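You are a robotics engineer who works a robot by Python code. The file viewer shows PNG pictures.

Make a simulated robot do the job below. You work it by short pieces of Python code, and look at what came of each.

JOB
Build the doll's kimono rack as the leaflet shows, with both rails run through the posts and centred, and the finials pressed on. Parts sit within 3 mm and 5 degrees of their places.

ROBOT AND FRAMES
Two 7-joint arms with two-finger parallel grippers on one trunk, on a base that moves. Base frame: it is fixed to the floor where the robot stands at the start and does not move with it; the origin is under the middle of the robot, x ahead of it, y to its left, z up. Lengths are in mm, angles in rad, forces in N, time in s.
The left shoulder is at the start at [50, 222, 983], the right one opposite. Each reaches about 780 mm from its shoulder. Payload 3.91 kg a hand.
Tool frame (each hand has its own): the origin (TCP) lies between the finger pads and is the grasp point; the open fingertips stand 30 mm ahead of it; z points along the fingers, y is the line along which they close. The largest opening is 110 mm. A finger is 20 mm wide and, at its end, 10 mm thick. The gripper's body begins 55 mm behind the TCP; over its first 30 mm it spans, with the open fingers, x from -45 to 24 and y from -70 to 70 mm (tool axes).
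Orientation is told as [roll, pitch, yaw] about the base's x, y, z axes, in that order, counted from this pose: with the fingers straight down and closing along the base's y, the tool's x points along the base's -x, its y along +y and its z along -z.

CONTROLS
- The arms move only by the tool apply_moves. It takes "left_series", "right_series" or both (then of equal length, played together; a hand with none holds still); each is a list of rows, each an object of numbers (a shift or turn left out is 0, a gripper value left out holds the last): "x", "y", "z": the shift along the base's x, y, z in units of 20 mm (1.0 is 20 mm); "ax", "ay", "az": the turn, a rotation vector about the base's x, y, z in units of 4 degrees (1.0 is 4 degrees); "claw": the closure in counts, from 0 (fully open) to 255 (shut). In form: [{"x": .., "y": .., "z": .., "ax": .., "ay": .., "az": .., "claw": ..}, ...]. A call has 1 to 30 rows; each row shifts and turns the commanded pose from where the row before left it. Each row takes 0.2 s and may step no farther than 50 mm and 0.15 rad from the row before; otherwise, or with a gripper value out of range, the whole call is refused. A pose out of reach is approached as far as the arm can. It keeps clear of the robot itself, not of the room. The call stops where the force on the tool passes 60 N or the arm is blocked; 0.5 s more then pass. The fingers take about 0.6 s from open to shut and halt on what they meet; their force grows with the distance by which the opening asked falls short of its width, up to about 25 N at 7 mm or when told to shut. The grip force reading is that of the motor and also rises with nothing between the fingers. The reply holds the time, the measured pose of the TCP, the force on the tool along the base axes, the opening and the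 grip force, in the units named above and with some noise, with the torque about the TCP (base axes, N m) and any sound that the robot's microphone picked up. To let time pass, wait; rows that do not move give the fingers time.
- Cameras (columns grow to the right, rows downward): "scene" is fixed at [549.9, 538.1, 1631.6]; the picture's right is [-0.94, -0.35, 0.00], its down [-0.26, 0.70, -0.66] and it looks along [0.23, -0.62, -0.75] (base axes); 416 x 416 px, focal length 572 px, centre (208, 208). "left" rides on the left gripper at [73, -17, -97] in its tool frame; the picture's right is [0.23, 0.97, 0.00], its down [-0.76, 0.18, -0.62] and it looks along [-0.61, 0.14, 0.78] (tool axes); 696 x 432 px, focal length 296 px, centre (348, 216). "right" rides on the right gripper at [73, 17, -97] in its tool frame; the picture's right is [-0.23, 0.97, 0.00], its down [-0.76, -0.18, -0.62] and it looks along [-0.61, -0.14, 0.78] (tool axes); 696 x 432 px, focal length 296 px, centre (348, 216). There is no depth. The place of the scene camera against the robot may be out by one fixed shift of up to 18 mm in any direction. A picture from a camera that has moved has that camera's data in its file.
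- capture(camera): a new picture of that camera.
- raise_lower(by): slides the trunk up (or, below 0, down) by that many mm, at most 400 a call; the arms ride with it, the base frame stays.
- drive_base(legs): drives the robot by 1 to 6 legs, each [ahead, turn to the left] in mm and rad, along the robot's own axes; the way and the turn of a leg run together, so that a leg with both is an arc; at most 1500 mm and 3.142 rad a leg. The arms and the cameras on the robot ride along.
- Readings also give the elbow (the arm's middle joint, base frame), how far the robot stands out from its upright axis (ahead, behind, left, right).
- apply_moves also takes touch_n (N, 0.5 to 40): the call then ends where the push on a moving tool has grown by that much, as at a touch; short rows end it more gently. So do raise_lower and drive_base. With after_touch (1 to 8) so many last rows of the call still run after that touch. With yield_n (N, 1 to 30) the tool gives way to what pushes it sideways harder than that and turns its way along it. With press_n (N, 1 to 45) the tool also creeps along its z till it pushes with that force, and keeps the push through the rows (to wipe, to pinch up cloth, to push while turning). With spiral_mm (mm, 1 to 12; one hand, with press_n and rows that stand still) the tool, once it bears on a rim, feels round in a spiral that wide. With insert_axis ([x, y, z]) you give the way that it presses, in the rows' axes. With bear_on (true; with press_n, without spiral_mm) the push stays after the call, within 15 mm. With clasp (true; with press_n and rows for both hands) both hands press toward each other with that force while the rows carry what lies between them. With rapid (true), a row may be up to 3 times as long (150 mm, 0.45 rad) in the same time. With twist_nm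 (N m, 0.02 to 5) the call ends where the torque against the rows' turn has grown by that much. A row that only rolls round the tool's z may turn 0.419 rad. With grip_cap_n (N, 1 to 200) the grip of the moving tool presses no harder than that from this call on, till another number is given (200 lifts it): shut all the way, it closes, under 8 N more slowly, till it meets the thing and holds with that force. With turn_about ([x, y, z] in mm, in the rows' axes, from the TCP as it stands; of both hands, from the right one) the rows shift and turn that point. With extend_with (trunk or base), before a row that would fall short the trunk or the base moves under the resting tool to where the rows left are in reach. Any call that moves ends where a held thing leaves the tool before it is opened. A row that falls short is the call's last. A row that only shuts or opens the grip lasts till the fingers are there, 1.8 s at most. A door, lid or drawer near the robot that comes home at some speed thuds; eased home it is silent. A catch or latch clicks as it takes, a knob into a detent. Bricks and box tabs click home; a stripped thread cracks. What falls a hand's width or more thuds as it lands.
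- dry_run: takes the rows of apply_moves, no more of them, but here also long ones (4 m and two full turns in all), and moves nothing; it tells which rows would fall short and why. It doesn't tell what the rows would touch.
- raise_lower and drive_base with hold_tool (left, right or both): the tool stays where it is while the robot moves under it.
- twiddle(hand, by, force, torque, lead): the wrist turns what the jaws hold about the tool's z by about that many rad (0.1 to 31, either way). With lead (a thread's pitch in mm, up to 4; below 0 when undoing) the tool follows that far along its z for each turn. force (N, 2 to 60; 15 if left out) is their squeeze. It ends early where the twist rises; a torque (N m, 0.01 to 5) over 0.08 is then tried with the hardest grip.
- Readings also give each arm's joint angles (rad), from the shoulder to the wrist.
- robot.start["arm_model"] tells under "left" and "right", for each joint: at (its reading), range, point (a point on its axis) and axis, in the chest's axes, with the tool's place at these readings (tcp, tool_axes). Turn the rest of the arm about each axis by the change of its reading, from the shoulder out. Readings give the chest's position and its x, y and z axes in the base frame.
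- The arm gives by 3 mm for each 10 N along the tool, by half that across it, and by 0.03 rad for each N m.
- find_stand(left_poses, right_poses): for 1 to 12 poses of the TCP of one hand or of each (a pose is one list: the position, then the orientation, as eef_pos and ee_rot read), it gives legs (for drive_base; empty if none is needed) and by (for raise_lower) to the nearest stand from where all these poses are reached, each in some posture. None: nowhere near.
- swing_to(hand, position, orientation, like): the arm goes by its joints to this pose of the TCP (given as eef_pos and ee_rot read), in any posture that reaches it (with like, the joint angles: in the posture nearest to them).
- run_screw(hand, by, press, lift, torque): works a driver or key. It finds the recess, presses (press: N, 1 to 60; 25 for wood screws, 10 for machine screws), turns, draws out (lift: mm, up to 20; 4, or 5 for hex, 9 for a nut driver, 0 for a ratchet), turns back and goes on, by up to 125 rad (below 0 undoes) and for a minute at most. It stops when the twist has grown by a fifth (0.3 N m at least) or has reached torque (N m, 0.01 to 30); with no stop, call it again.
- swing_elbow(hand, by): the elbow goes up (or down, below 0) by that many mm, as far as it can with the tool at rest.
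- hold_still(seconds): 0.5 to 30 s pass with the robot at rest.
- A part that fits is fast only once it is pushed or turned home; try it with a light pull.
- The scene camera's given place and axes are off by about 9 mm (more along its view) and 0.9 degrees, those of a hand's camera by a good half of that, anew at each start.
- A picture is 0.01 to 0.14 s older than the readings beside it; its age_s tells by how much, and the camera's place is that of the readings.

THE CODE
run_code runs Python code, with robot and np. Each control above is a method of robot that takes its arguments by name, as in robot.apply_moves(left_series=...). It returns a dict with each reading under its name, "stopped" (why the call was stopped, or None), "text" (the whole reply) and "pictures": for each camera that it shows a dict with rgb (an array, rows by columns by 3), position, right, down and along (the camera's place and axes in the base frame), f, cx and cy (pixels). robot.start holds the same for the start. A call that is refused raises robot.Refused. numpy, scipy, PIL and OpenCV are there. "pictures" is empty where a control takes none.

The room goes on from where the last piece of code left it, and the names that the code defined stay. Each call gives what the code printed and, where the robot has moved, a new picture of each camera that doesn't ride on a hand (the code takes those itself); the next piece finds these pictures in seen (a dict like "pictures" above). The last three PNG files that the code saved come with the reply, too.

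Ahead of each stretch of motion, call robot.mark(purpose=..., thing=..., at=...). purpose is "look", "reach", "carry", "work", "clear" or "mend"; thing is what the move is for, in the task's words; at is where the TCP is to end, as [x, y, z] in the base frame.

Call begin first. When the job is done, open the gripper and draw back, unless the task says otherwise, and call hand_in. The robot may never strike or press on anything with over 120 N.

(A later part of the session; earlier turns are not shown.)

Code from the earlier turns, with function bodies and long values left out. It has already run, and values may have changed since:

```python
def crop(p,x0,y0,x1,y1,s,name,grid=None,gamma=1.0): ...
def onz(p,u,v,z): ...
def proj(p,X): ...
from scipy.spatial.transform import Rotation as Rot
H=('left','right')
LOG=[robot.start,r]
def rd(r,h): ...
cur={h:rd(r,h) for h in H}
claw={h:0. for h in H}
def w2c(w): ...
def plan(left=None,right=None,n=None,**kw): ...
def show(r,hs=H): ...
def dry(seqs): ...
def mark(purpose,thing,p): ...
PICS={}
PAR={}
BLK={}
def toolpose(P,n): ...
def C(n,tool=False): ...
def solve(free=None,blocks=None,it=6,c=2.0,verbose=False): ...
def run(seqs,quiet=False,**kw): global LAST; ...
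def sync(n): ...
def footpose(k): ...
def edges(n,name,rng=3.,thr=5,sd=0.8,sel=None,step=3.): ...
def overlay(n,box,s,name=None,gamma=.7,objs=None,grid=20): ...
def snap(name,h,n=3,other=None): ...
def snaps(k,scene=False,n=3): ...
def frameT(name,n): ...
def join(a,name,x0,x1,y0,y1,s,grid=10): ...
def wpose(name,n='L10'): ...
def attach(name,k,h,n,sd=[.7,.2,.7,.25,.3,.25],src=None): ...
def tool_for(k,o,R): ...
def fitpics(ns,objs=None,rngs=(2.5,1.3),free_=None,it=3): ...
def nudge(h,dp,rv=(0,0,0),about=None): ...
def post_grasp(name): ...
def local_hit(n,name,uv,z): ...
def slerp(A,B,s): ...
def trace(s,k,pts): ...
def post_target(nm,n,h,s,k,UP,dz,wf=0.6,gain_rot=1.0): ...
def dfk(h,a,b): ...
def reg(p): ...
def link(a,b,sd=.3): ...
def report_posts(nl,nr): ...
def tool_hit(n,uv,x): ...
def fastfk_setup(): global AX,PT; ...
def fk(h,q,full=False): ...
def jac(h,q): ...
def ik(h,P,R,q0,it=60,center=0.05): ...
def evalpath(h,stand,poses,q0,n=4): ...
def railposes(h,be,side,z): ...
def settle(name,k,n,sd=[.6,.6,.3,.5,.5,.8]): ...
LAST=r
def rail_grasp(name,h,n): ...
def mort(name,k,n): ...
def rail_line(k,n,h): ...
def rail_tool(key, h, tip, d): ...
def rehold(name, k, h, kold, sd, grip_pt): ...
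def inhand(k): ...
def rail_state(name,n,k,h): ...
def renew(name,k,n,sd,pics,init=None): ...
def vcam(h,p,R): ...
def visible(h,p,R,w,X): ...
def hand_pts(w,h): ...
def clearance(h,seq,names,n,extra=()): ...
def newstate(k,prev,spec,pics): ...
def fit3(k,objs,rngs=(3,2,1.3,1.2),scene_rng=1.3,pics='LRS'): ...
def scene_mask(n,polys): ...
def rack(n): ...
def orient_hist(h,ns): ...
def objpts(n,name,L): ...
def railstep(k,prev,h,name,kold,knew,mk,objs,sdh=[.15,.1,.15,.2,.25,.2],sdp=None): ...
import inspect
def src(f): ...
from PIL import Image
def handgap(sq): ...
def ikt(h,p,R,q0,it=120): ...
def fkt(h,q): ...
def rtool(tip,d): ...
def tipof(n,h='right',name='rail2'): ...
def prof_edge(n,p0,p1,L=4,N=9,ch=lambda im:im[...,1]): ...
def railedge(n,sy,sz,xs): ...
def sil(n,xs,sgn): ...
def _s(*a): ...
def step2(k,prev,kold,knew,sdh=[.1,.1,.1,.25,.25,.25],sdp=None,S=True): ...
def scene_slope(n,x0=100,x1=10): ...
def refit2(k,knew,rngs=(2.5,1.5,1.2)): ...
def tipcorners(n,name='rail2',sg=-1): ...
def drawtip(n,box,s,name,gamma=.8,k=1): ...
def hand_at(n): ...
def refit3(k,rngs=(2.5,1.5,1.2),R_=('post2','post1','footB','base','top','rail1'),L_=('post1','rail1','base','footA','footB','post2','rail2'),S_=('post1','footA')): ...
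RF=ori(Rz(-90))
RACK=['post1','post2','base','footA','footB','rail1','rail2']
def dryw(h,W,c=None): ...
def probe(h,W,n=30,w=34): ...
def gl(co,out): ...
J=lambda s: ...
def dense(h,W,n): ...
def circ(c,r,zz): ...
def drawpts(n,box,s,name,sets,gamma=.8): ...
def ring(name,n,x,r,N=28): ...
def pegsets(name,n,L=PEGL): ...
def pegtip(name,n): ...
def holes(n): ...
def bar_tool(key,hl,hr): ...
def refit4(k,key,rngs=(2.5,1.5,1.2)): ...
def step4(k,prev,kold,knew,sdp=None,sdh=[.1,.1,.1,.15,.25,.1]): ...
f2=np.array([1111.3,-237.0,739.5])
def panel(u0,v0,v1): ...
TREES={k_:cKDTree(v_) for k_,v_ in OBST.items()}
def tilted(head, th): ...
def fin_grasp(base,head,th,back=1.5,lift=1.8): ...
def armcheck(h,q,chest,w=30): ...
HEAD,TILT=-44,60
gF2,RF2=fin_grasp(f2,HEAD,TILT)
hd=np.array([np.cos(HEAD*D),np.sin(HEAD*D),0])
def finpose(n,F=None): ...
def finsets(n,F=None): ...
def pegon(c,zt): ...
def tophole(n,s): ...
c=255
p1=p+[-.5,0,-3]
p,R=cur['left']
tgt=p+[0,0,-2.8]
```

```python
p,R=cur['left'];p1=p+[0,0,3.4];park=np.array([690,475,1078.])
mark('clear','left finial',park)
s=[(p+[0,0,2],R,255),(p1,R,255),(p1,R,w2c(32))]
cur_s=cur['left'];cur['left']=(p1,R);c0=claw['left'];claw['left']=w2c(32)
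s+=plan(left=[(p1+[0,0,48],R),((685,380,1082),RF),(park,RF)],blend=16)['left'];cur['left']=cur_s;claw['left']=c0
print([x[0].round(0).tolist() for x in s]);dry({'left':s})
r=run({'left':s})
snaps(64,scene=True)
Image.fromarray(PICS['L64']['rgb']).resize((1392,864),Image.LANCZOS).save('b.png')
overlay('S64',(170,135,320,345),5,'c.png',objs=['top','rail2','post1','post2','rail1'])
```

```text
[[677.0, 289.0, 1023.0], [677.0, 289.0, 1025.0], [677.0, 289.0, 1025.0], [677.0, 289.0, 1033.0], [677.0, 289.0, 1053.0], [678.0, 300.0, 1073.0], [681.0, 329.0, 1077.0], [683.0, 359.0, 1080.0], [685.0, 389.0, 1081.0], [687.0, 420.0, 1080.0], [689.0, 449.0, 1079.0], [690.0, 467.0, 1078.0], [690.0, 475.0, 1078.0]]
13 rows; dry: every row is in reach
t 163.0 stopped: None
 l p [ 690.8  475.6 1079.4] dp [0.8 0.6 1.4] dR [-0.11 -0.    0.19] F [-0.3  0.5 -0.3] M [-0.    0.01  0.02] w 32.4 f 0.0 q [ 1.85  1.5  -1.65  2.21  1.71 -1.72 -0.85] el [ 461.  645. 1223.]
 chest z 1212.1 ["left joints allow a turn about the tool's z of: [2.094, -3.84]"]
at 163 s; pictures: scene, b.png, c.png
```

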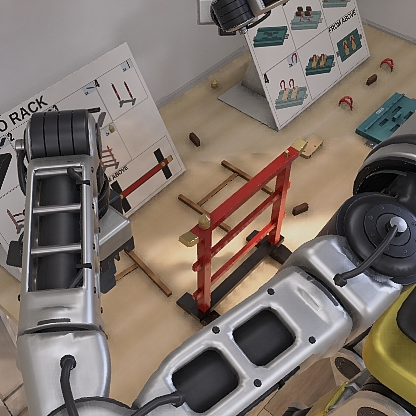

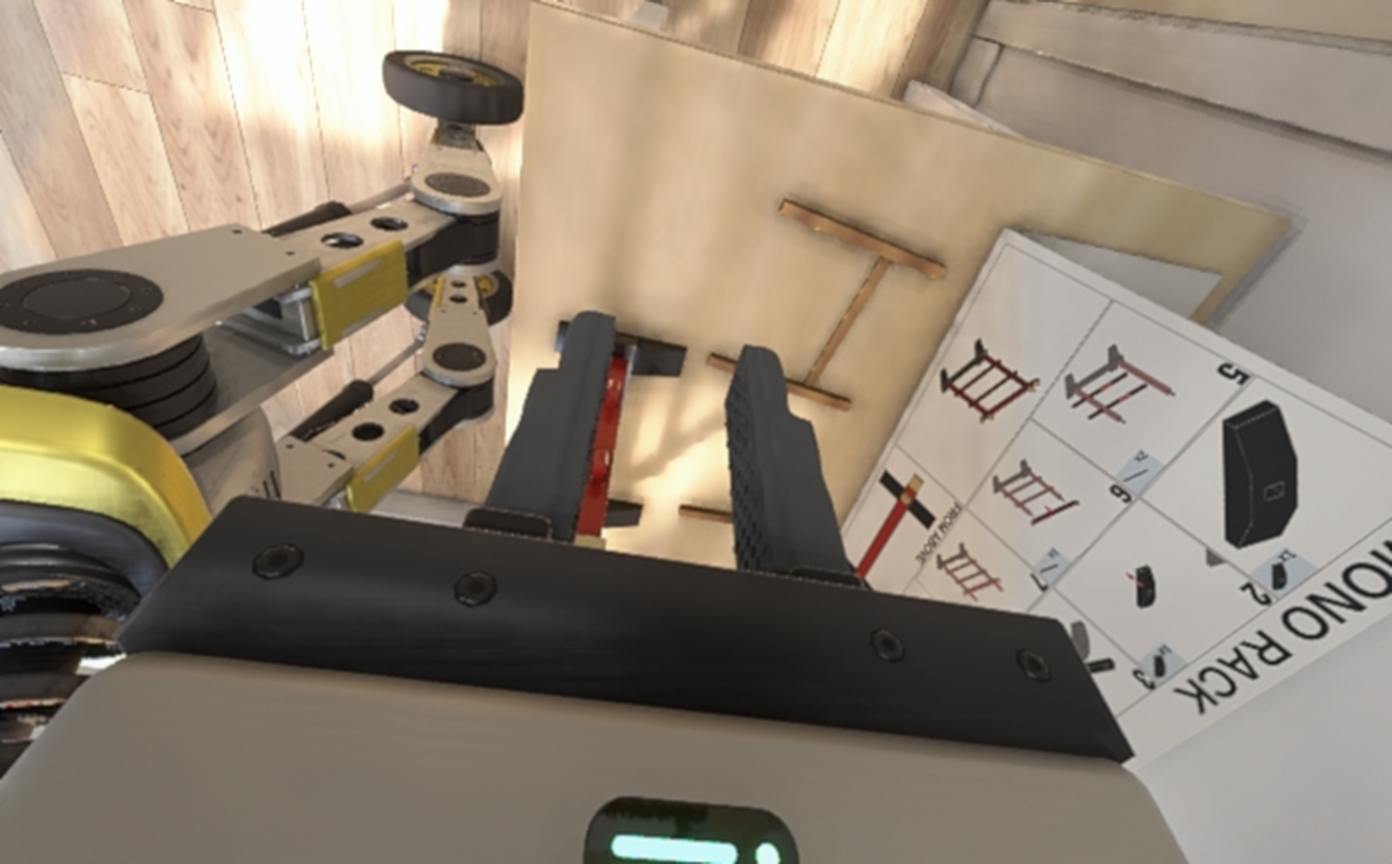

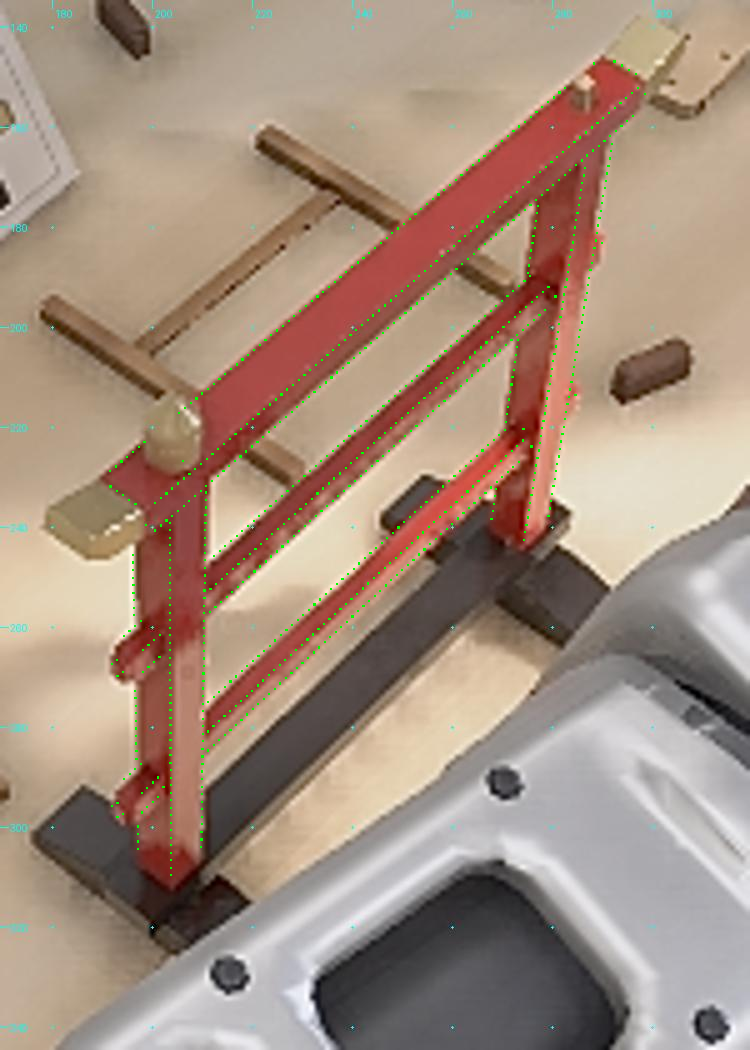

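```python
print(onz(C('R61'),375.6,187,752),rd(LAST,'right')[0])
DZ=210;dz=np.array([0,0,DZ])
pR,RR=cur['right']
def place_pose(head,z):
    R=tilted(head,TILT);return fin_grasp([676.5,88.3,z],head,TILT)[0],R
pre=gF2-hd*35+[0,0,14]
fetch=[(pre,RF2),(gF2,RF2)]
for ph in (95,110):
    pp_,Rp_=place_pose(ph,1010)
    carry=[(gF2+[0,0,20]-hd*8,RF2),(gF2-hd*120+[0,0,75],RF2),((955,-85,930),tilted(-22,TILT)),((880,-10,1020),tilted(22,TILT)),((770,55,1060),tilted(ph-42,TILT)),(pp_+[6,0,14],Rp_),(pp_,Rp_),(place_pose(ph,994)[0],Rp_)]
    W_=[(np.array(w[0])+dz,w[1]) for w in fetch+carry]
    print(ph);dryw('right',W_,c=w2c(30))
    q=np.array(LAST['right_joint angles'])
    for w in fetch+carry:
        for it in range(1):
            q,e,er,el=ik('right',np.array(w[0])-[373,130,1212-DZ],w[1],q,it=80)
        print('  ',np.round(w[0]),round(e),q.round(2),(el+[373,130,1212-DZ]).round(0),armcheck('right',q,[373,130,1212-DZ]))
```

```text
[1107.3 -235.1  752. ] [1005.694 -135.272 1031.6  ]
95
10 rows; dry: every row is in reach
   [1072. -199.  779.] 0 [ 1.52  0.38 -2.02  0.89 -2.46  1.09  1.77] [ 705. -187.  979.] {'leaf2': 22, 'leaf1': 79, 'wall': 41, 'tooth': 45, 'plate': 11, 'rack': 133, 'table': 27}
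   [1097. -223.  765.] 0 [ 1.44  0.28 -2.02  0.56 -2.39  0.92  1.64] [ 710. -156.  955.] {'leaf2': 29, 'leaf1': 81, 'wall': 16, 'tooth': 48, 'plate': 7, 'rack': 112, 'table': 13}
   [1092. -218.  785.] 0 [ 1.5   0.33 -2.01  0.7  -2.41  0.99  1.67] [ 709. -173.  972.] {'leaf2': 23, 'leaf1': 85, 'wall': 22, 'tooth': 61, 'plate': 22, 'rack': 123, 'table': 33}
   [1011. -140.  840.] 0 [ 1.7   0.48 -2.02  1.37 -2.43  1.42  1.89] [ 694. -213. 1030.] {'leaf2': 47, 'leaf1': 77, 'wall': 102, 'tooth': 69, 'plate': 77, 'rack': 128, 'table': 88}
   [955 -85 930] 0 [ 1.87  0.69 -1.87  1.84 -2.44  1.41  1.67] [ 655. -268. 1067.] {'leaf2': 80, 'leaf1': 116, 'wall': 160, 'tooth': 145, 'plate': 183, 'rack': 70, 'table': 179}
   [ 880  -10 1020] 0 [ 1.78  0.95 -1.4   2.1  -2.08  1.08  0.92] [ 606. -324. 1044.] {'leaf2': 198, 'leaf1': 174, 'wall': 235, 'tooth': 247, 'plate': 305, 'rack': 83, 'table': 229}
   [ 770   55 1060] 0 [ 1.77  1.   -1.17  2.24 -1.55  0.97  0.48] [ 595. -332. 1045.] {'leaf2': 301, 'leaf1': 274, 'wall': 344, 'tooth': 338, 'plate': 347, 'rack': 42, 'table': 230}
   [ 684.   69. 1049.] 0 [ 1.58  1.   -1.03  2.17 -0.82  1.05 -0.43] [ 599. -333. 1015.] {'leaf2': 303, 'leaf1': 335, 'wall': 402, 'tooth': 381, 'plate': 323, 'rack': 5, 'table': 200}
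   [ 678.   69. 1035.] 0 [ 1.55  1.02 -1.04  2.21 -0.84  1.01 -0.44] [ 593. -337. 1009.] {'leaf2': 303, 'leaf1': 333, 'wall': 408, 'tooth': 374, 'plate': 324, 'rack': 4, 'table': 194}
   [ 678.   69. 1019.] 0 [ 1.51  1.04 -1.05  2.24 -0.86  0.99 -0.46] [ 589. -340. 1002.] {'leaf2': 297, 'leaf1': 325, 'wall': 408, 'tooth': 362, 'plate': 322, 'rack': 2, 'table': 187}
110
10 rows; dry: every row is in reach
   [1072. -199.  779.] 0 [ 1.52  0.38 -2.02  0.89 -2.46  1.09  1.77] [ 705. -187.  979.] {'leaf2': 22, 'leaf1': 79, 'wall': 41, 'tooth': 45, 'plate': 11, 'rack': 133, 'table': 27}
   [1097. -223.  765.] 0 [ 1.44  0.28 -2.02  0.56 -2.39  0.92  1.64] [ 710. -156.  955.] {'leaf2': 29, 'leaf1': 81, 'wall': 16, 'tooth': 48, 'plate': 7, 'rack': 112, 'table': 13}
   [1092. -218.  785.] 0 [ 1.5   0.33 -2.01  0.7  -2.41  0.99  1.67] [ 709. -173.  972.] {'leaf2': 23, 'leaf1': 85, 'wall': 22, 'tooth': 61, 'plate': 22, 'rack': 123, 'table': 33}
   [1011. -140.  840.] 0 [ 1.7   0.48 -2.02  1.37 -2.43  1.42  1.89] [ 694. -213. 1030.] {'leaf2': 47, 'leaf1': 77, 'wall': 102, 'tooth': 69, 'plate': 77, 'rack': 128, 'table': 88}
   [955 -85 930] 0 [ 1.87  0.69 -1.87  1.84 -2.44  1.41  1.67] [ 655. -268. 1067.] {'leaf2': 80, 'leaf1': 116, 'wall': 160, 'tooth': 145, 'plate': 183, 'rack': 70, 'table': 179}
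   [ 880  -10 1020] 0 [ 1.78  0.95 -1.4   2.1  -2.08  1.08  0.92] [ 606. -324. 1044.] {'leaf2': 198, 'leaf1': 174, 'wall': 235, 'tooth': 247, 'plate': 305, 'rack': 83, 'table': 229}
   [ 770   55 1060] 0 [ 1.7   1.   -1.14  2.11 -1.22  0.94  0.01] [ 596. -333. 1032.] {'leaf2': 288, 'leaf1': 275, 'wall': 344, 'tooth': 341, 'plate': 338, 'rack': 51, 'table': 217}
   [ 689.   70. 1049.] 0 [ 1.6   0.89 -1.1   1.99 -0.64  1.21 -0.73] [ 623. -313. 1018.] {'leaf2': 261, 'leaf1': 319, 'wall': 348, 'tooth': 372, 'plate': 306, 'rack': 5, 'table': 203}
   [ 683.   70. 1035.] 0 [ 1.59  0.92 -1.13  2.04 -0.64  1.17 -0.76] [ 616. -319. 1015.] {'leaf2': 259, 'leaf1': 318, 'wall': 352, 'tooth': 365, 'plate': 310, 'rack': 2, 'table': 200}
   [ 683.   70. 1019.] 0 [ 1.56  0.94 -1.15  2.06 -0.66  1.15 -0.79] [ 613. -322. 1008.] {'leaf2': 252, 'leaf1': 310, 'wall': 352, 'tooth': 354, 'plate': 306, 'rack': 2, 'table': 193}
at 163 s; pictures: scene
```

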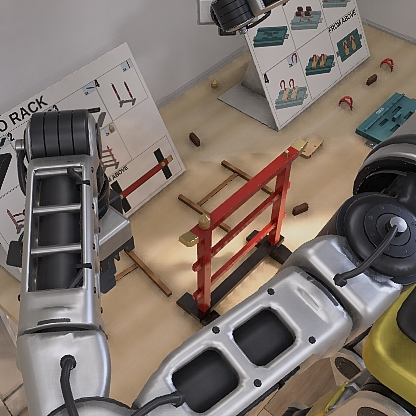

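```python
mark('reach','right finial',cur['right'][0]-dz)
z0=LAST['chest position'][2]
r=robot.raise_lower(by=-DZ);LAST=r;LOG.append(r)
dzr=r['chest position'][2]-z0;print(dzr,r['stopped'])
for h in H: cur[h]=(cur[h][0]+[0,0,dzr],cur[h][1])
show(r)
snaps(65,scene=True)
Image.fromarray(PICS['R65']['rgb']).resize((1392,864),Image.LANCZOS).save('b.png')
crop(PICS['R65'],320,55,375,105,16,'a.png',grid=10)
print(proj(C('R65'),np.array([f2,f2+[0,0,25.1]])))
```

```text
-210.5999999999999 None
t 166.3 stopped: None
 l p [690.8 475.6 870.7] dp [0.8 0.6 3.3] dR [-0.06 -0.    0.19] F [0.1 1.  0.4] M [-0.    0.01 -0.02] w 32.4 f 0.0 q [ 1.91  1.49 -1.7   2.21  1.72 -1.72 -0.85] el [ 464.  647. 1012.]
 r p [1007.7 -134.3  820.3] dp [0.3 2.4 0.9] dR [ 0.19  0.15 -0.07] F [0.4 0.3 0.5] M [ 0.03 -0.03 -0.01] w 30.2 f 0.1 q [ 1.77  0.42 -2.2   1.37 -2.34  1.35  2.  ] el [ 702. -194. 1044.]
 chest z 1001.5 []
[[350.401  86.044]
 [344.497  62.774]]
at 166 s; pictures: scene, b.png, a.png
```

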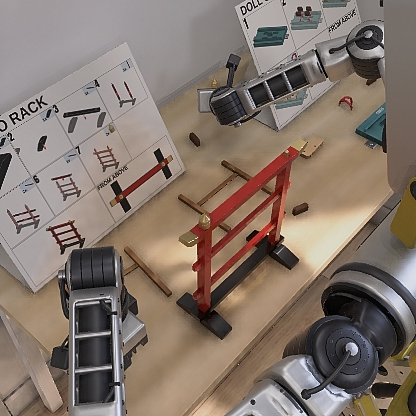

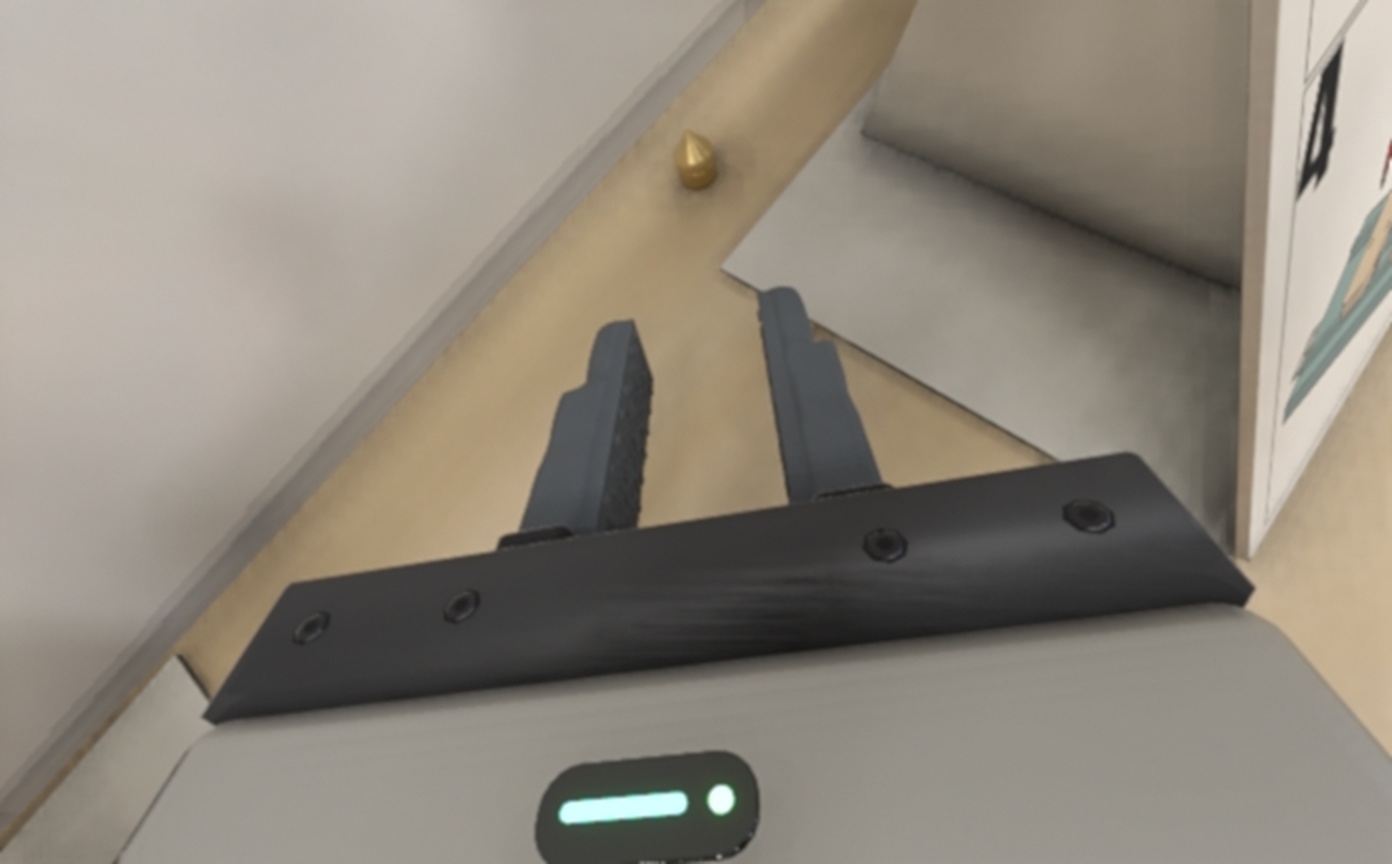

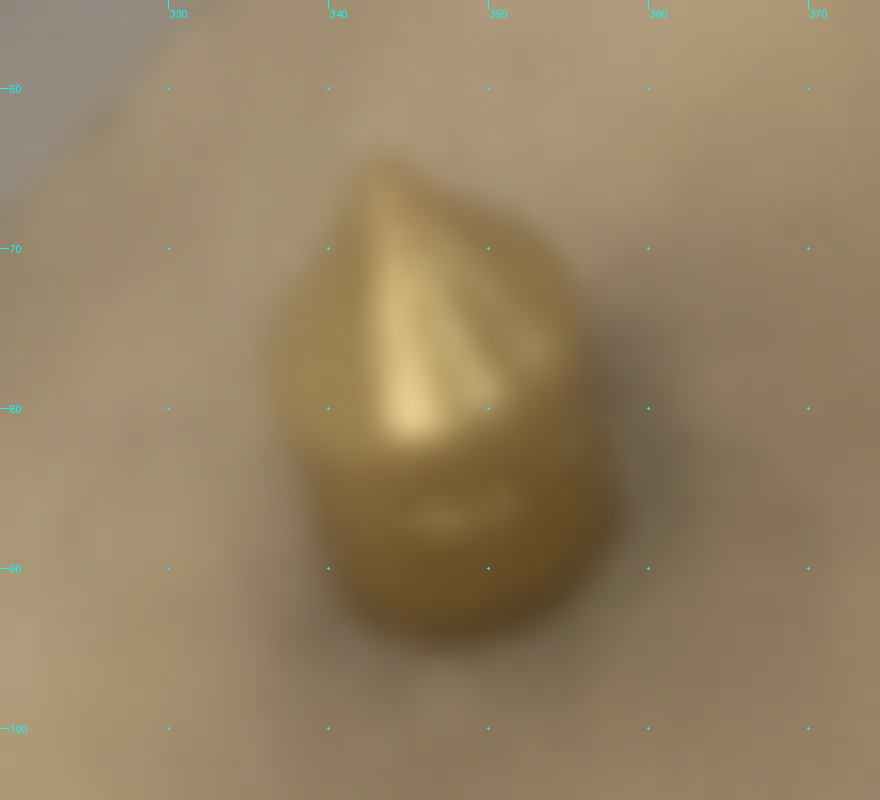

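```python
c65=C('R65');print(onz(c65,343,64.8,764.6),onz(c65,348.5,86.8,739.5),onz(c65,360.8,133.6,741),onz(c65,623.5,279,741),onz(c65,200,209,739.5))
f2=np.r_[(onz(c65,343,64.8,764.6)[:2]+onz(c65,348.5,86.8,739.5)[:2])/2,739.5]
gF2,RF2=fin_grasp(f2,HEAD,TILT);sync('R65')
pre=gF2-hd*24+[0,0,9]
sq=plan(right=[(pre,RF2,30)],n=7);dry(sq)
mark('reach','right finial',pre)
r=run(sq)
snaps(66,scene=True);link('R65','R66')
solve(it=2);print(toolpose(PAR,'R66'),pre)
drawpts('R66',(290,110,410,220),8,'a.png',[(circ(f2,8.3,739.5)[::3],(255,0,255)),(circ(f2,8.3,751.5)[::3],(255,128,255)),([f2+[0,0,25.1]],(255,0,0))])
Image.fromarray(PICS['R66']['rgb']).resize((1392,864),Image.LANCZOS).save('b.png')
```

```text
[1111.1 -234.8  764.6] [1112.3 -235.5  739.5] [1071.7 -202.4  741. ] [ 879.3 -204.8  741. ] [1143.2  -73.7  739.5]
7 rows; dry: every row is in reach
t 168.0 stopped: None
 r p [1079.6 -204.9  774.9] dp [-0.8  0.   0.9] dR [-0.2   0.04 -0.13] F [-0.7 -0.5 -0.7] M [0.01 0.02 0.01] w 30.2 f 0.1 q [ 1.56  0.33 -2.19  0.8  -2.33  1.01  1.79] el [ 713. -173.  985.]
 chest z 1001.5 ["right joints allow a turn about the tool's z of: [1.396, -4.887]"]
(array([1079.614, -204.964,  774.067]), array([[ 0.36 , -0.697,  0.62 ],
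       [-0.345, -0.717, -0.605],
       [ 0.867,  0.004, -0.499]])) [1080.423 -204.946  773.96 ]
at 168 s; pictures: scene, a.png, b.png
```

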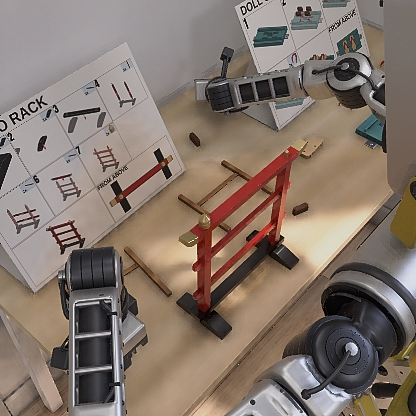

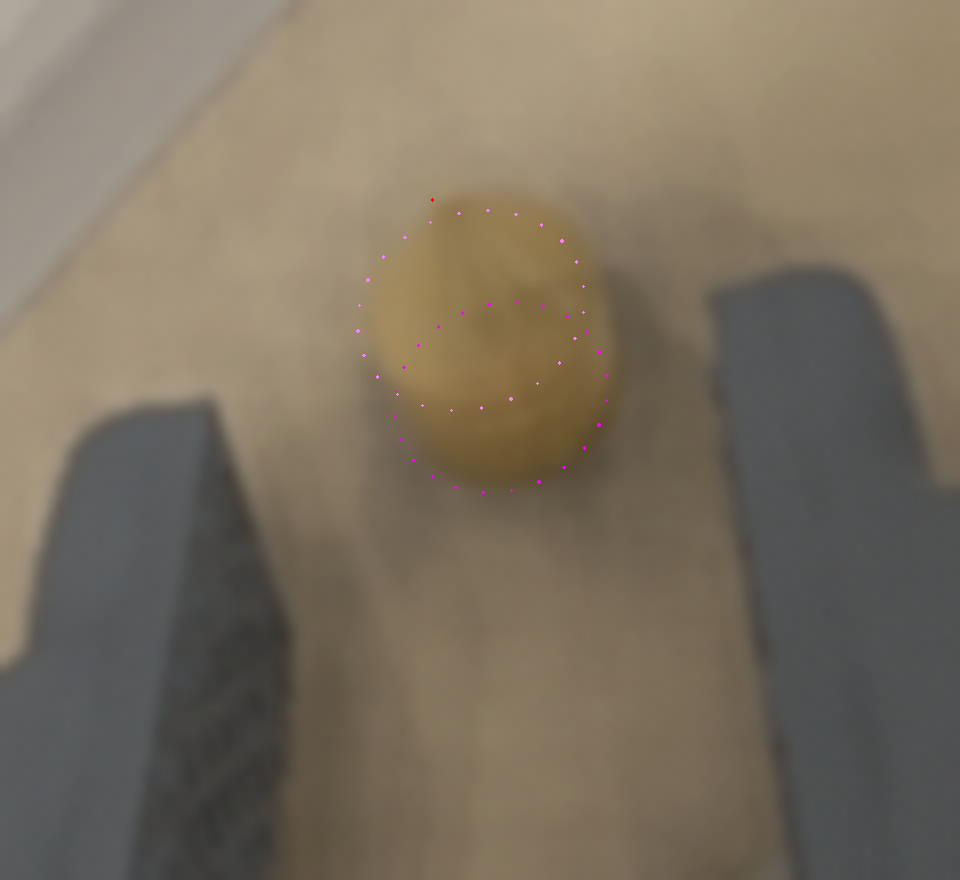

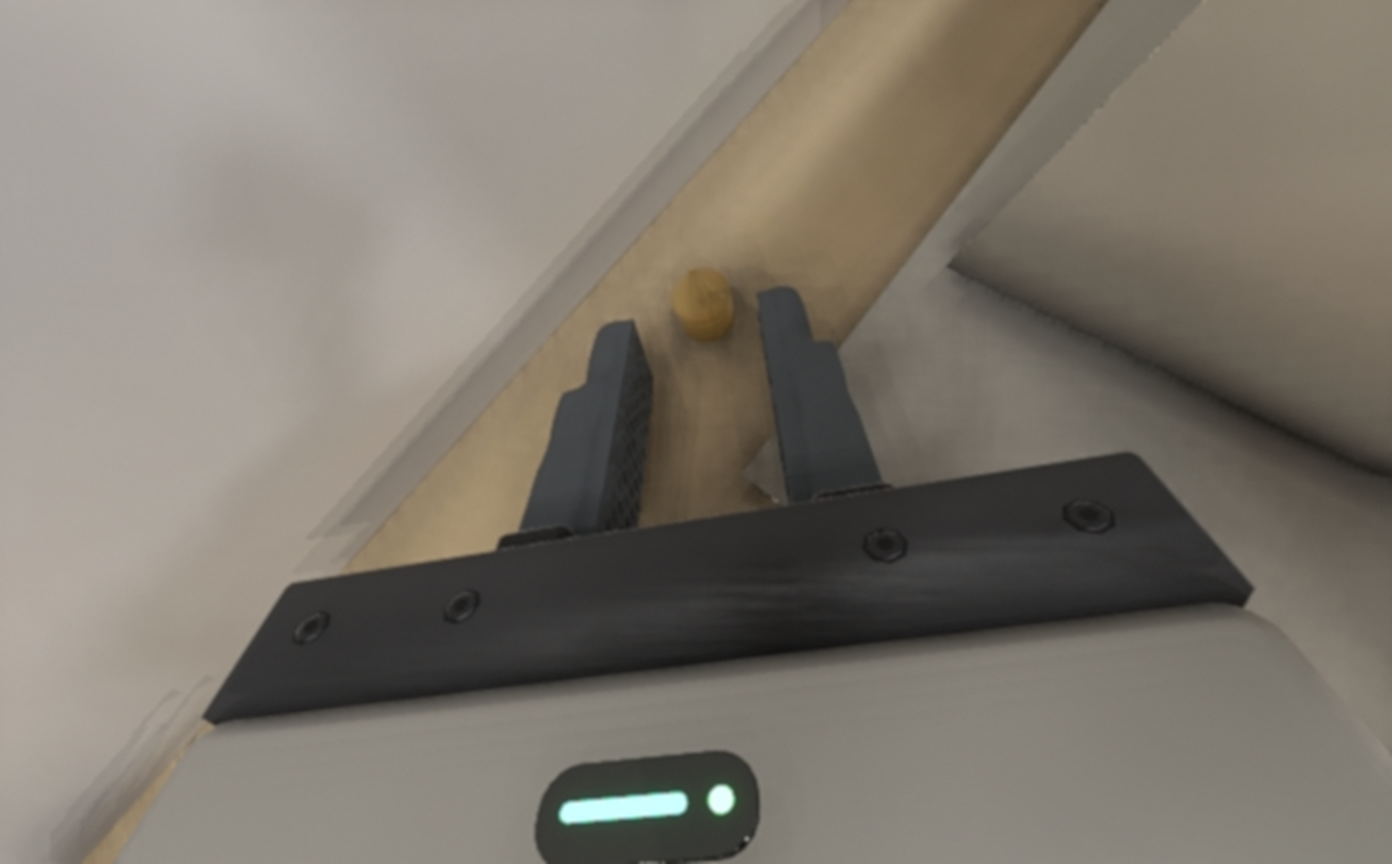

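```python
uv=proj(C('R66'),f2);f2=onz(C('R66'),uv[0]+1.8,uv[1]-.8,739.5);print(f2)
gF2,RF2=fin_grasp(f2,HEAD,TILT,back=3,lift=2.0);sync('R66')
mark('reach','right finial',gF2)
r=run(plan(right=[(gF2,RF2,28)],n=4),touch_n=4)
snaps(67,scene=False);link('R66','R67');solve(it=2);print(toolpose(PAR,'R67'),gF2)
drawpts('R67',(290,110,410,220),8,'a.png',[(circ(f2,8.3,739.5)[::3],(255,0,255)),(circ(f2,8.3,751.5)[::3],(255,128,255)),([f2+[0,0,25.1]],(255,0,0))])
```

```text
[1111.1 -236.2  739.5]
t 169.7 stopped: None
 r p [1098.5 -223.1  765.6] dp [0.4 0.7 0.4] dR [ 0.19 -0.33  0.35] F [ 0.2 -0.   0.1] M [-0.02  0.    0.  ] w 28.8 f 0.0 q [ 1.48  0.27 -2.16  0.57 -2.29  0.89  1.68] el [ 712. -155.  966.]
 chest z 1001.5 ["right joints allow a turn about the tool's z of: [1.396, -4.712]"]
(array([1098.41 , -223.967,  765.631]), array([[ 0.357, -0.691,  0.629],
       [-0.348, -0.723, -0.597],
       [ 0.867, -0.006, -0.498]])) [1098.166 -223.71   765.16 ]
at 170 s; pictures: scene, a.png
```

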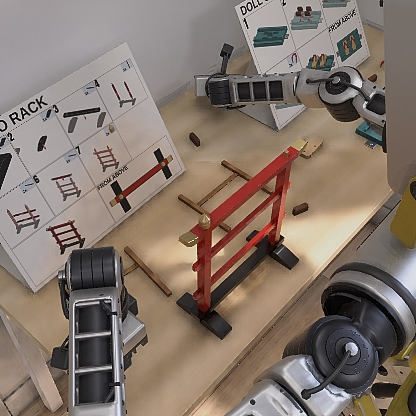

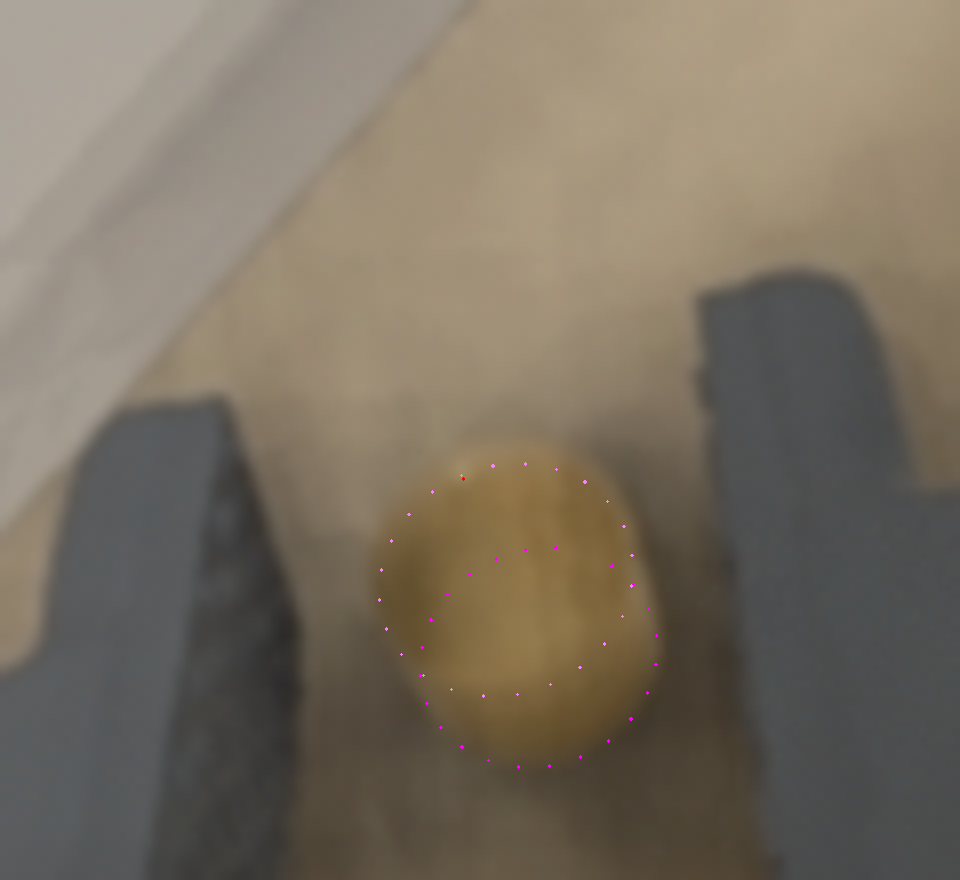

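```python
r=run({'right':[(cur['right'][0],cur['right'][1],255)]})
snaps(68,scene=False);link('R67','R68',.15);solve(it=2)
pr_,Rr_=toolpose(PAR,'R68');b_=Rr_.T@(f2-pr_);a_=Rr_.T@np.array([0,0,1.]);print(b_,a_)
FIN2=(b_.copy(),a_.copy());FIN2[1][1]=0;FIN2[0][1]=0
drawpts('R68',(290,110,410,220),8,'a.png',finsets('R68',FIN2))
```

```text
t 170.2 stopped: None
 r p [1098.5 -223.3  765.6] dp [0.3 0.4 0.4] dR [ 0.15 -0.29  0.25] F [-0.6  0.3 -0.4] M [ 0.03 -0.02 -0.02] w 15.8 f 25.2 q [ 1.48  0.27 -2.16  0.57 -2.29  0.89  1.68] el [ 712. -155.  966.]
 chest z 1001.5 ["right joints allow a turn about the tool's z of: [1.396, -4.712]"]
[-13.849   0.239  28.241] [ 0.867 -0.005 -0.498]
at 170 s; pictures: scene, a.png
```

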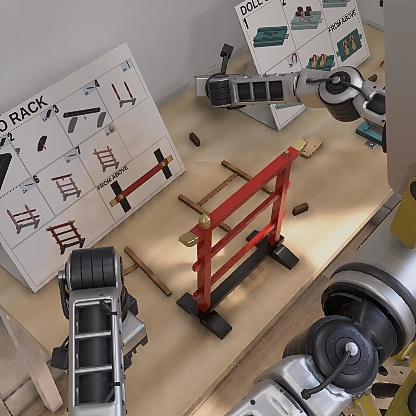

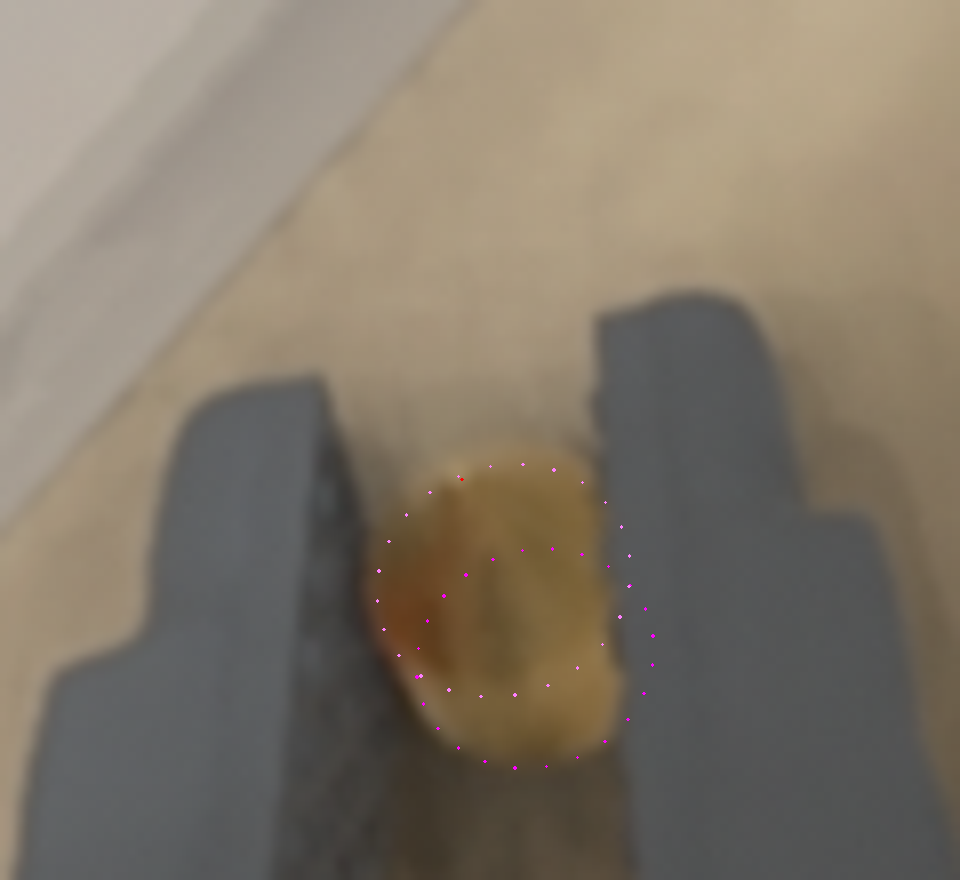

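```python
Pk=['L65','R65','S65','S66','R66','L66','R67','R68']
newstate(65,'L61',dict(post1=[.2,.4,.2,.7,.4,.4],post2=[.2,.3,.15,.7,.4,.3],rail1=[.3,1,.3,.3,.2,.2],rail2=[.3,1,.3,.3,.2,.2],top=[1,1.5,.3,.2,.4,.4]),Pk)
for rng in(1.5,1.2):
    for nm in('top','post1','post2','rail1','rail2','base','footA','footB'): edges('S65',nm,rng=rng)
    solve(it=3)
rack('S65');print(wpose('top','S65')[0],tophole('S65',-1),tophole('S65',1),wpose('rail1','S65')[0],wpose('rail2','S65')[0])
def fin_tool(F,base,R):
    R=Rot.align_vectors([[0,0,1]],[R@F[1]])[0].as_matrix()@R;return np.array(base,float)-R@F[0],R
PH=105;h2=tophole('S65',1)
pp_,Rp_=fin_tool(FIN2,[h2[0],h2[1],1010.5],tilted(PH,TILT));print(pp_)
sync('R68');pR,RR=cur['right']
carry=[(pR+[0,0,18]-hd*10,RR),(pR-hd*120+[0,0,75],RR),((955,-85,930),tilted(-22,TILT)),((880,-10,1020),tilted(22,TILT)),((770,55,1062),tilted(PH-38,TILT)),(pp_+[10,-2,16],tilted(PH-4,TILT)),(pp_,Rp_)]
sq=plan(right=carry,blend=18);dry(sq)
print([int(min(T_.query(hand_pts(16,'right')@R_.T+p_)[0].min() for k_,T_ in TREES.items() if k_!='rack')) for p_,R_,_ in sq['right']])
print(clearance('right',sq['right'],RACK+['top'],'S65'))
print([(p_+R_@FIN2[0]).round(0).tolist() for p_,R_,_ in sq['right'][-7:]])
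print(visible('right',pp_,Rp_,16,[h2,h2+[0,-22,0],h2+[0,30,0],[676.5,64,912],[676.5,64,832]]))
```

```text
post1 base [677.99 288.76 772.24] top [677.95 288.86 982.24] lean u,v (deg) [-0.01  0.03] yaw -1.2
post2 base [676.62  89.65 771.88] top [676.99  89.82 981.88] lean u,v (deg) [0.1  0.05] yaw 0.4
bar holes [677.83 288.82 765.86] [676.69  88.83 766.03] feet [678.08 288.52 759.56] [676.85  88.99 759.73]
[677.44  188.799 988.329] [678.271 288.812 994.457] [676.594  88.82  995.002] [677.812 190.    831.696] [677.357 190.13  912.281]
[ 681.145   71.833 1036.578]
28 rows; dry: every row is in reach
[16, 18, 17, 17, 31, 51, 58, 65, 79, 95, 114, 128, 138, 152, 168, 181, 196, 213, 231, 250, 270, 288, 296, 296, 293, 285, 278, 274]
[262. 255. 235. 207. 178. 148. 123. 101.  82.  65.  57.  65.  77.  86.  93.  95.  93.  85.  77.  73.  74.  75.  65.  47.  31.  22.  13.   7.]
[[769.0, 73.0, 1035.0], [750.0, 77.0, 1033.0], [731.0, 80.0, 1031.0], [711.0, 83.0, 1029.0], [693.0, 86.0, 1025.0], [681.0, 88.0, 1017.0], [677.0, 89.0, 1010.0]]
([[361.0, 202.0], [356.0, 238.0], [367.0, 159.0], [372.0, 268.0], [381.0, 282.0]], [True, True, False, False, False])
at 170 s; pictures: scene
```

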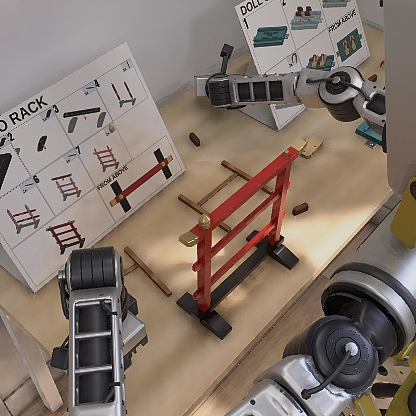

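```python
mark('carry','right finial to the right peg',pp_)
r=run(sq)
snaps(69,scene=True);Pk=['L69','R69','S69']
overlay('R69',(270,20,450,270),4,'a.png',objs=['top','post2','rail2','rail1','base','footB'])
h2=tophole('R69',1)
drawpts('R69',(320,140,400,260),8,'b.png',pegon(h2,h2[2])+finsets('R69',FIN2))
drawpts('S69',(265,125,310,170),20,'c.png',pegon(h2,h2[2])+[(circ(finpose('R69',FIN2)[0],8.3,finpose('R69',FIN2)[0][2])[::3],(255,0,255)),([finpose('R69',FIN2)[0]+[0,0,25.1]],(255,0,0))])
```

```text
t 176.3 stopped: None
 r p [ 680.3   72.1 1037.8] dp [-0.8  0.3  1.2] dR [-0.01 -0.24 -0.14] F [ 0.2  0.6 -0.5] M [-0.01 -0.02  0.03] w 15.8 f 25.0 q [ 1.96  1.01 -1.53  2.09 -0.47  1.   -0.86] el [ 588. -332. 1065.]
 chest z 997.5 ["right joints allow a turn about the tool's z of: [4.538, -2.793]"]
at 176 s; pictures: scene, a.png, b.png, c.png
```

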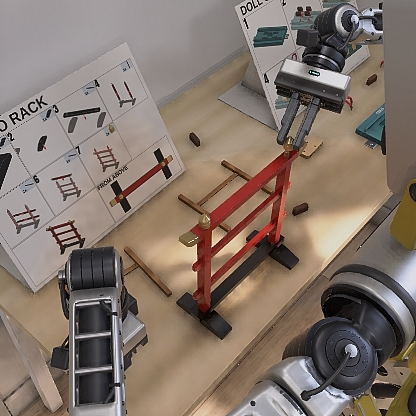

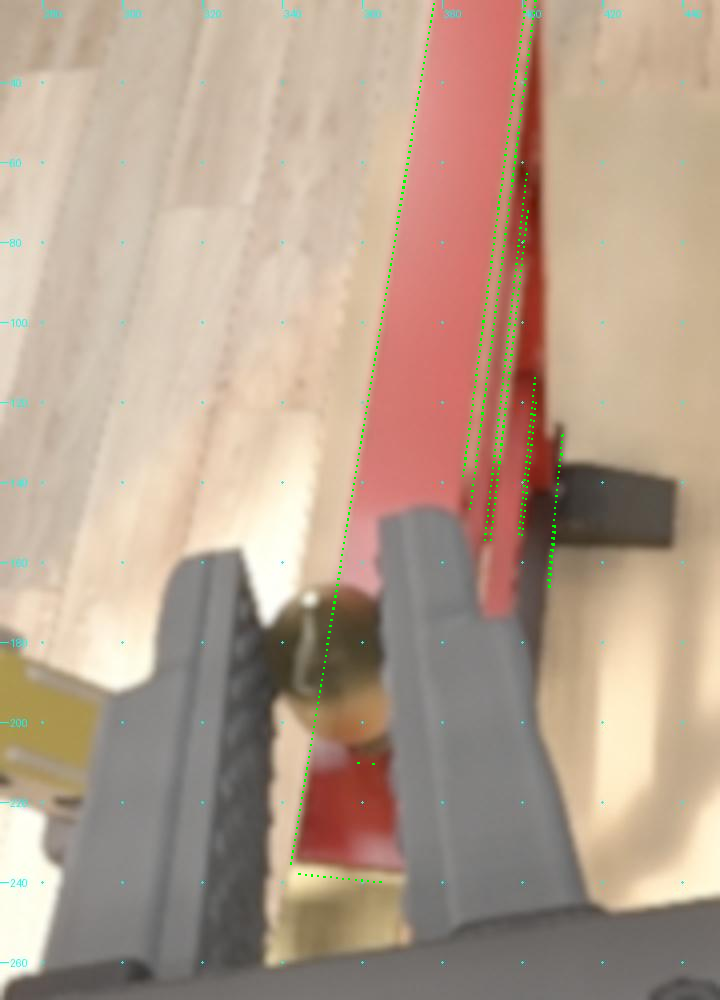

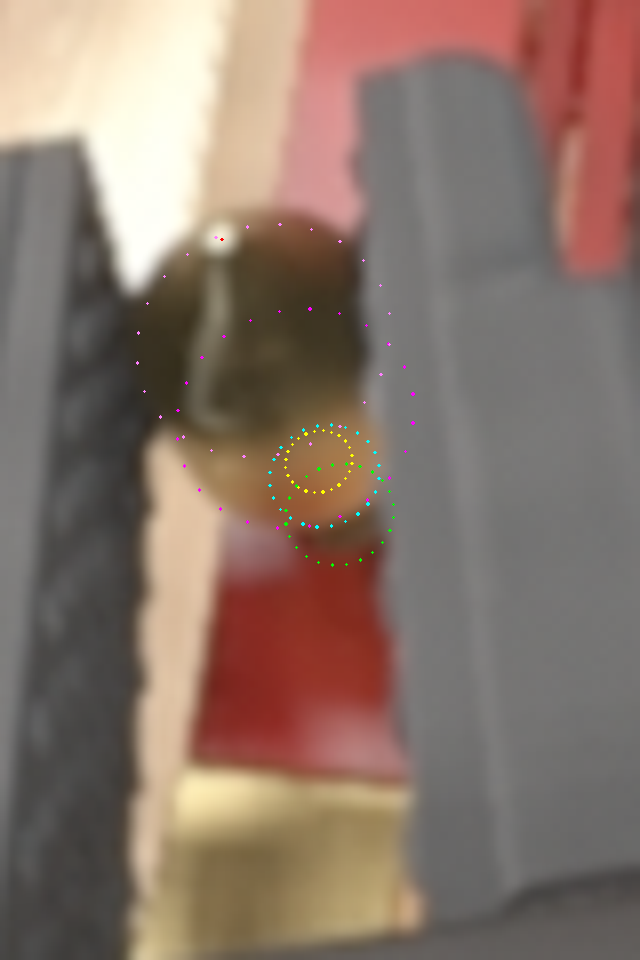

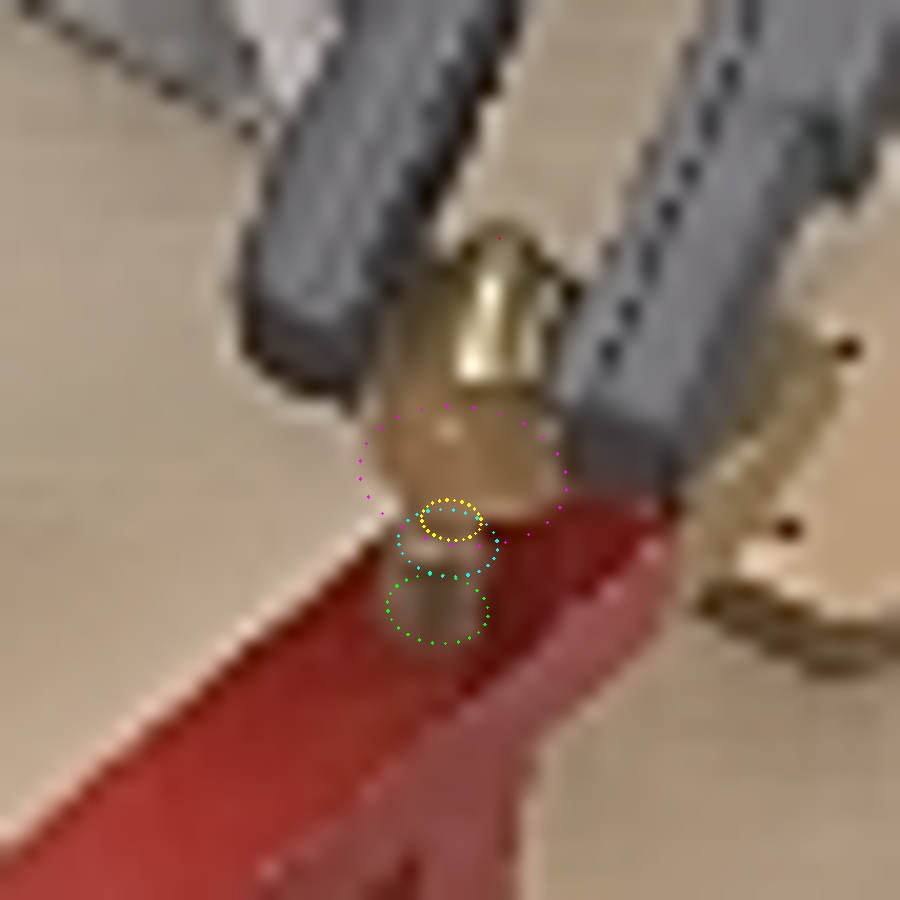

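```python
for rng in(3,2,1.3):
    edges('R69','top',rng=rng,sel=lambda i,t,q:not(160<q[1]<215))
    for nm in('footA','base'): edges('R69',nm,rng=min(rng,2))
    for nm in('top','post1','post2','rail1','rail2','base','footA','footB'): edges('S69',nm,rng=1.2,sel=lambda i,t,q:q[1]>160)
    solve(it=3)
h2=tophole('R69',1);b_,a_=finpose('R69',FIN2);print(h2,b_,a_,b_-h2,toolpose(PAR,'R69')[0])
overlay('R69',(320,100,450,260),6,'a.png',objs=['top','post2','rail2','rail1','base','footA'])
drawpts('R69',(320,140,400,260),8,'b.png',pegon(h2,h2[2])+finsets('R69',FIN2))
drawpts('S69',(265,125,310,170),20,'c.png',pegon(h2,h2[2])+[(circ(b_,8.3,b_[2])[::3],(255,0,255)),([b_+a_*25.1],(255,0,0))])
for dX in np.eye(3): print((proj(C('S69'),b_+dX)-proj(C('S69'),b_)).round(2),(proj(C('R69'),h2+dX)-proj(C('R69'),h2)).round(2))
```

```text
[676.495  89.434 995.111] [ 675.693   88.901 1010.66 ] [-0.004 -0.001  1.   ] [-0.802 -0.533 15.549] [ 680.13    71.886 1036.74 ]
[-0.5  -0.28] [1.64 0.1 ]
[-0.37  0.31] [ 0.21 -1.53]
[ 0.07 -0.46] [-0.25 -0.65]
at 176 s; pictures: a.png, b.png, c.png
```

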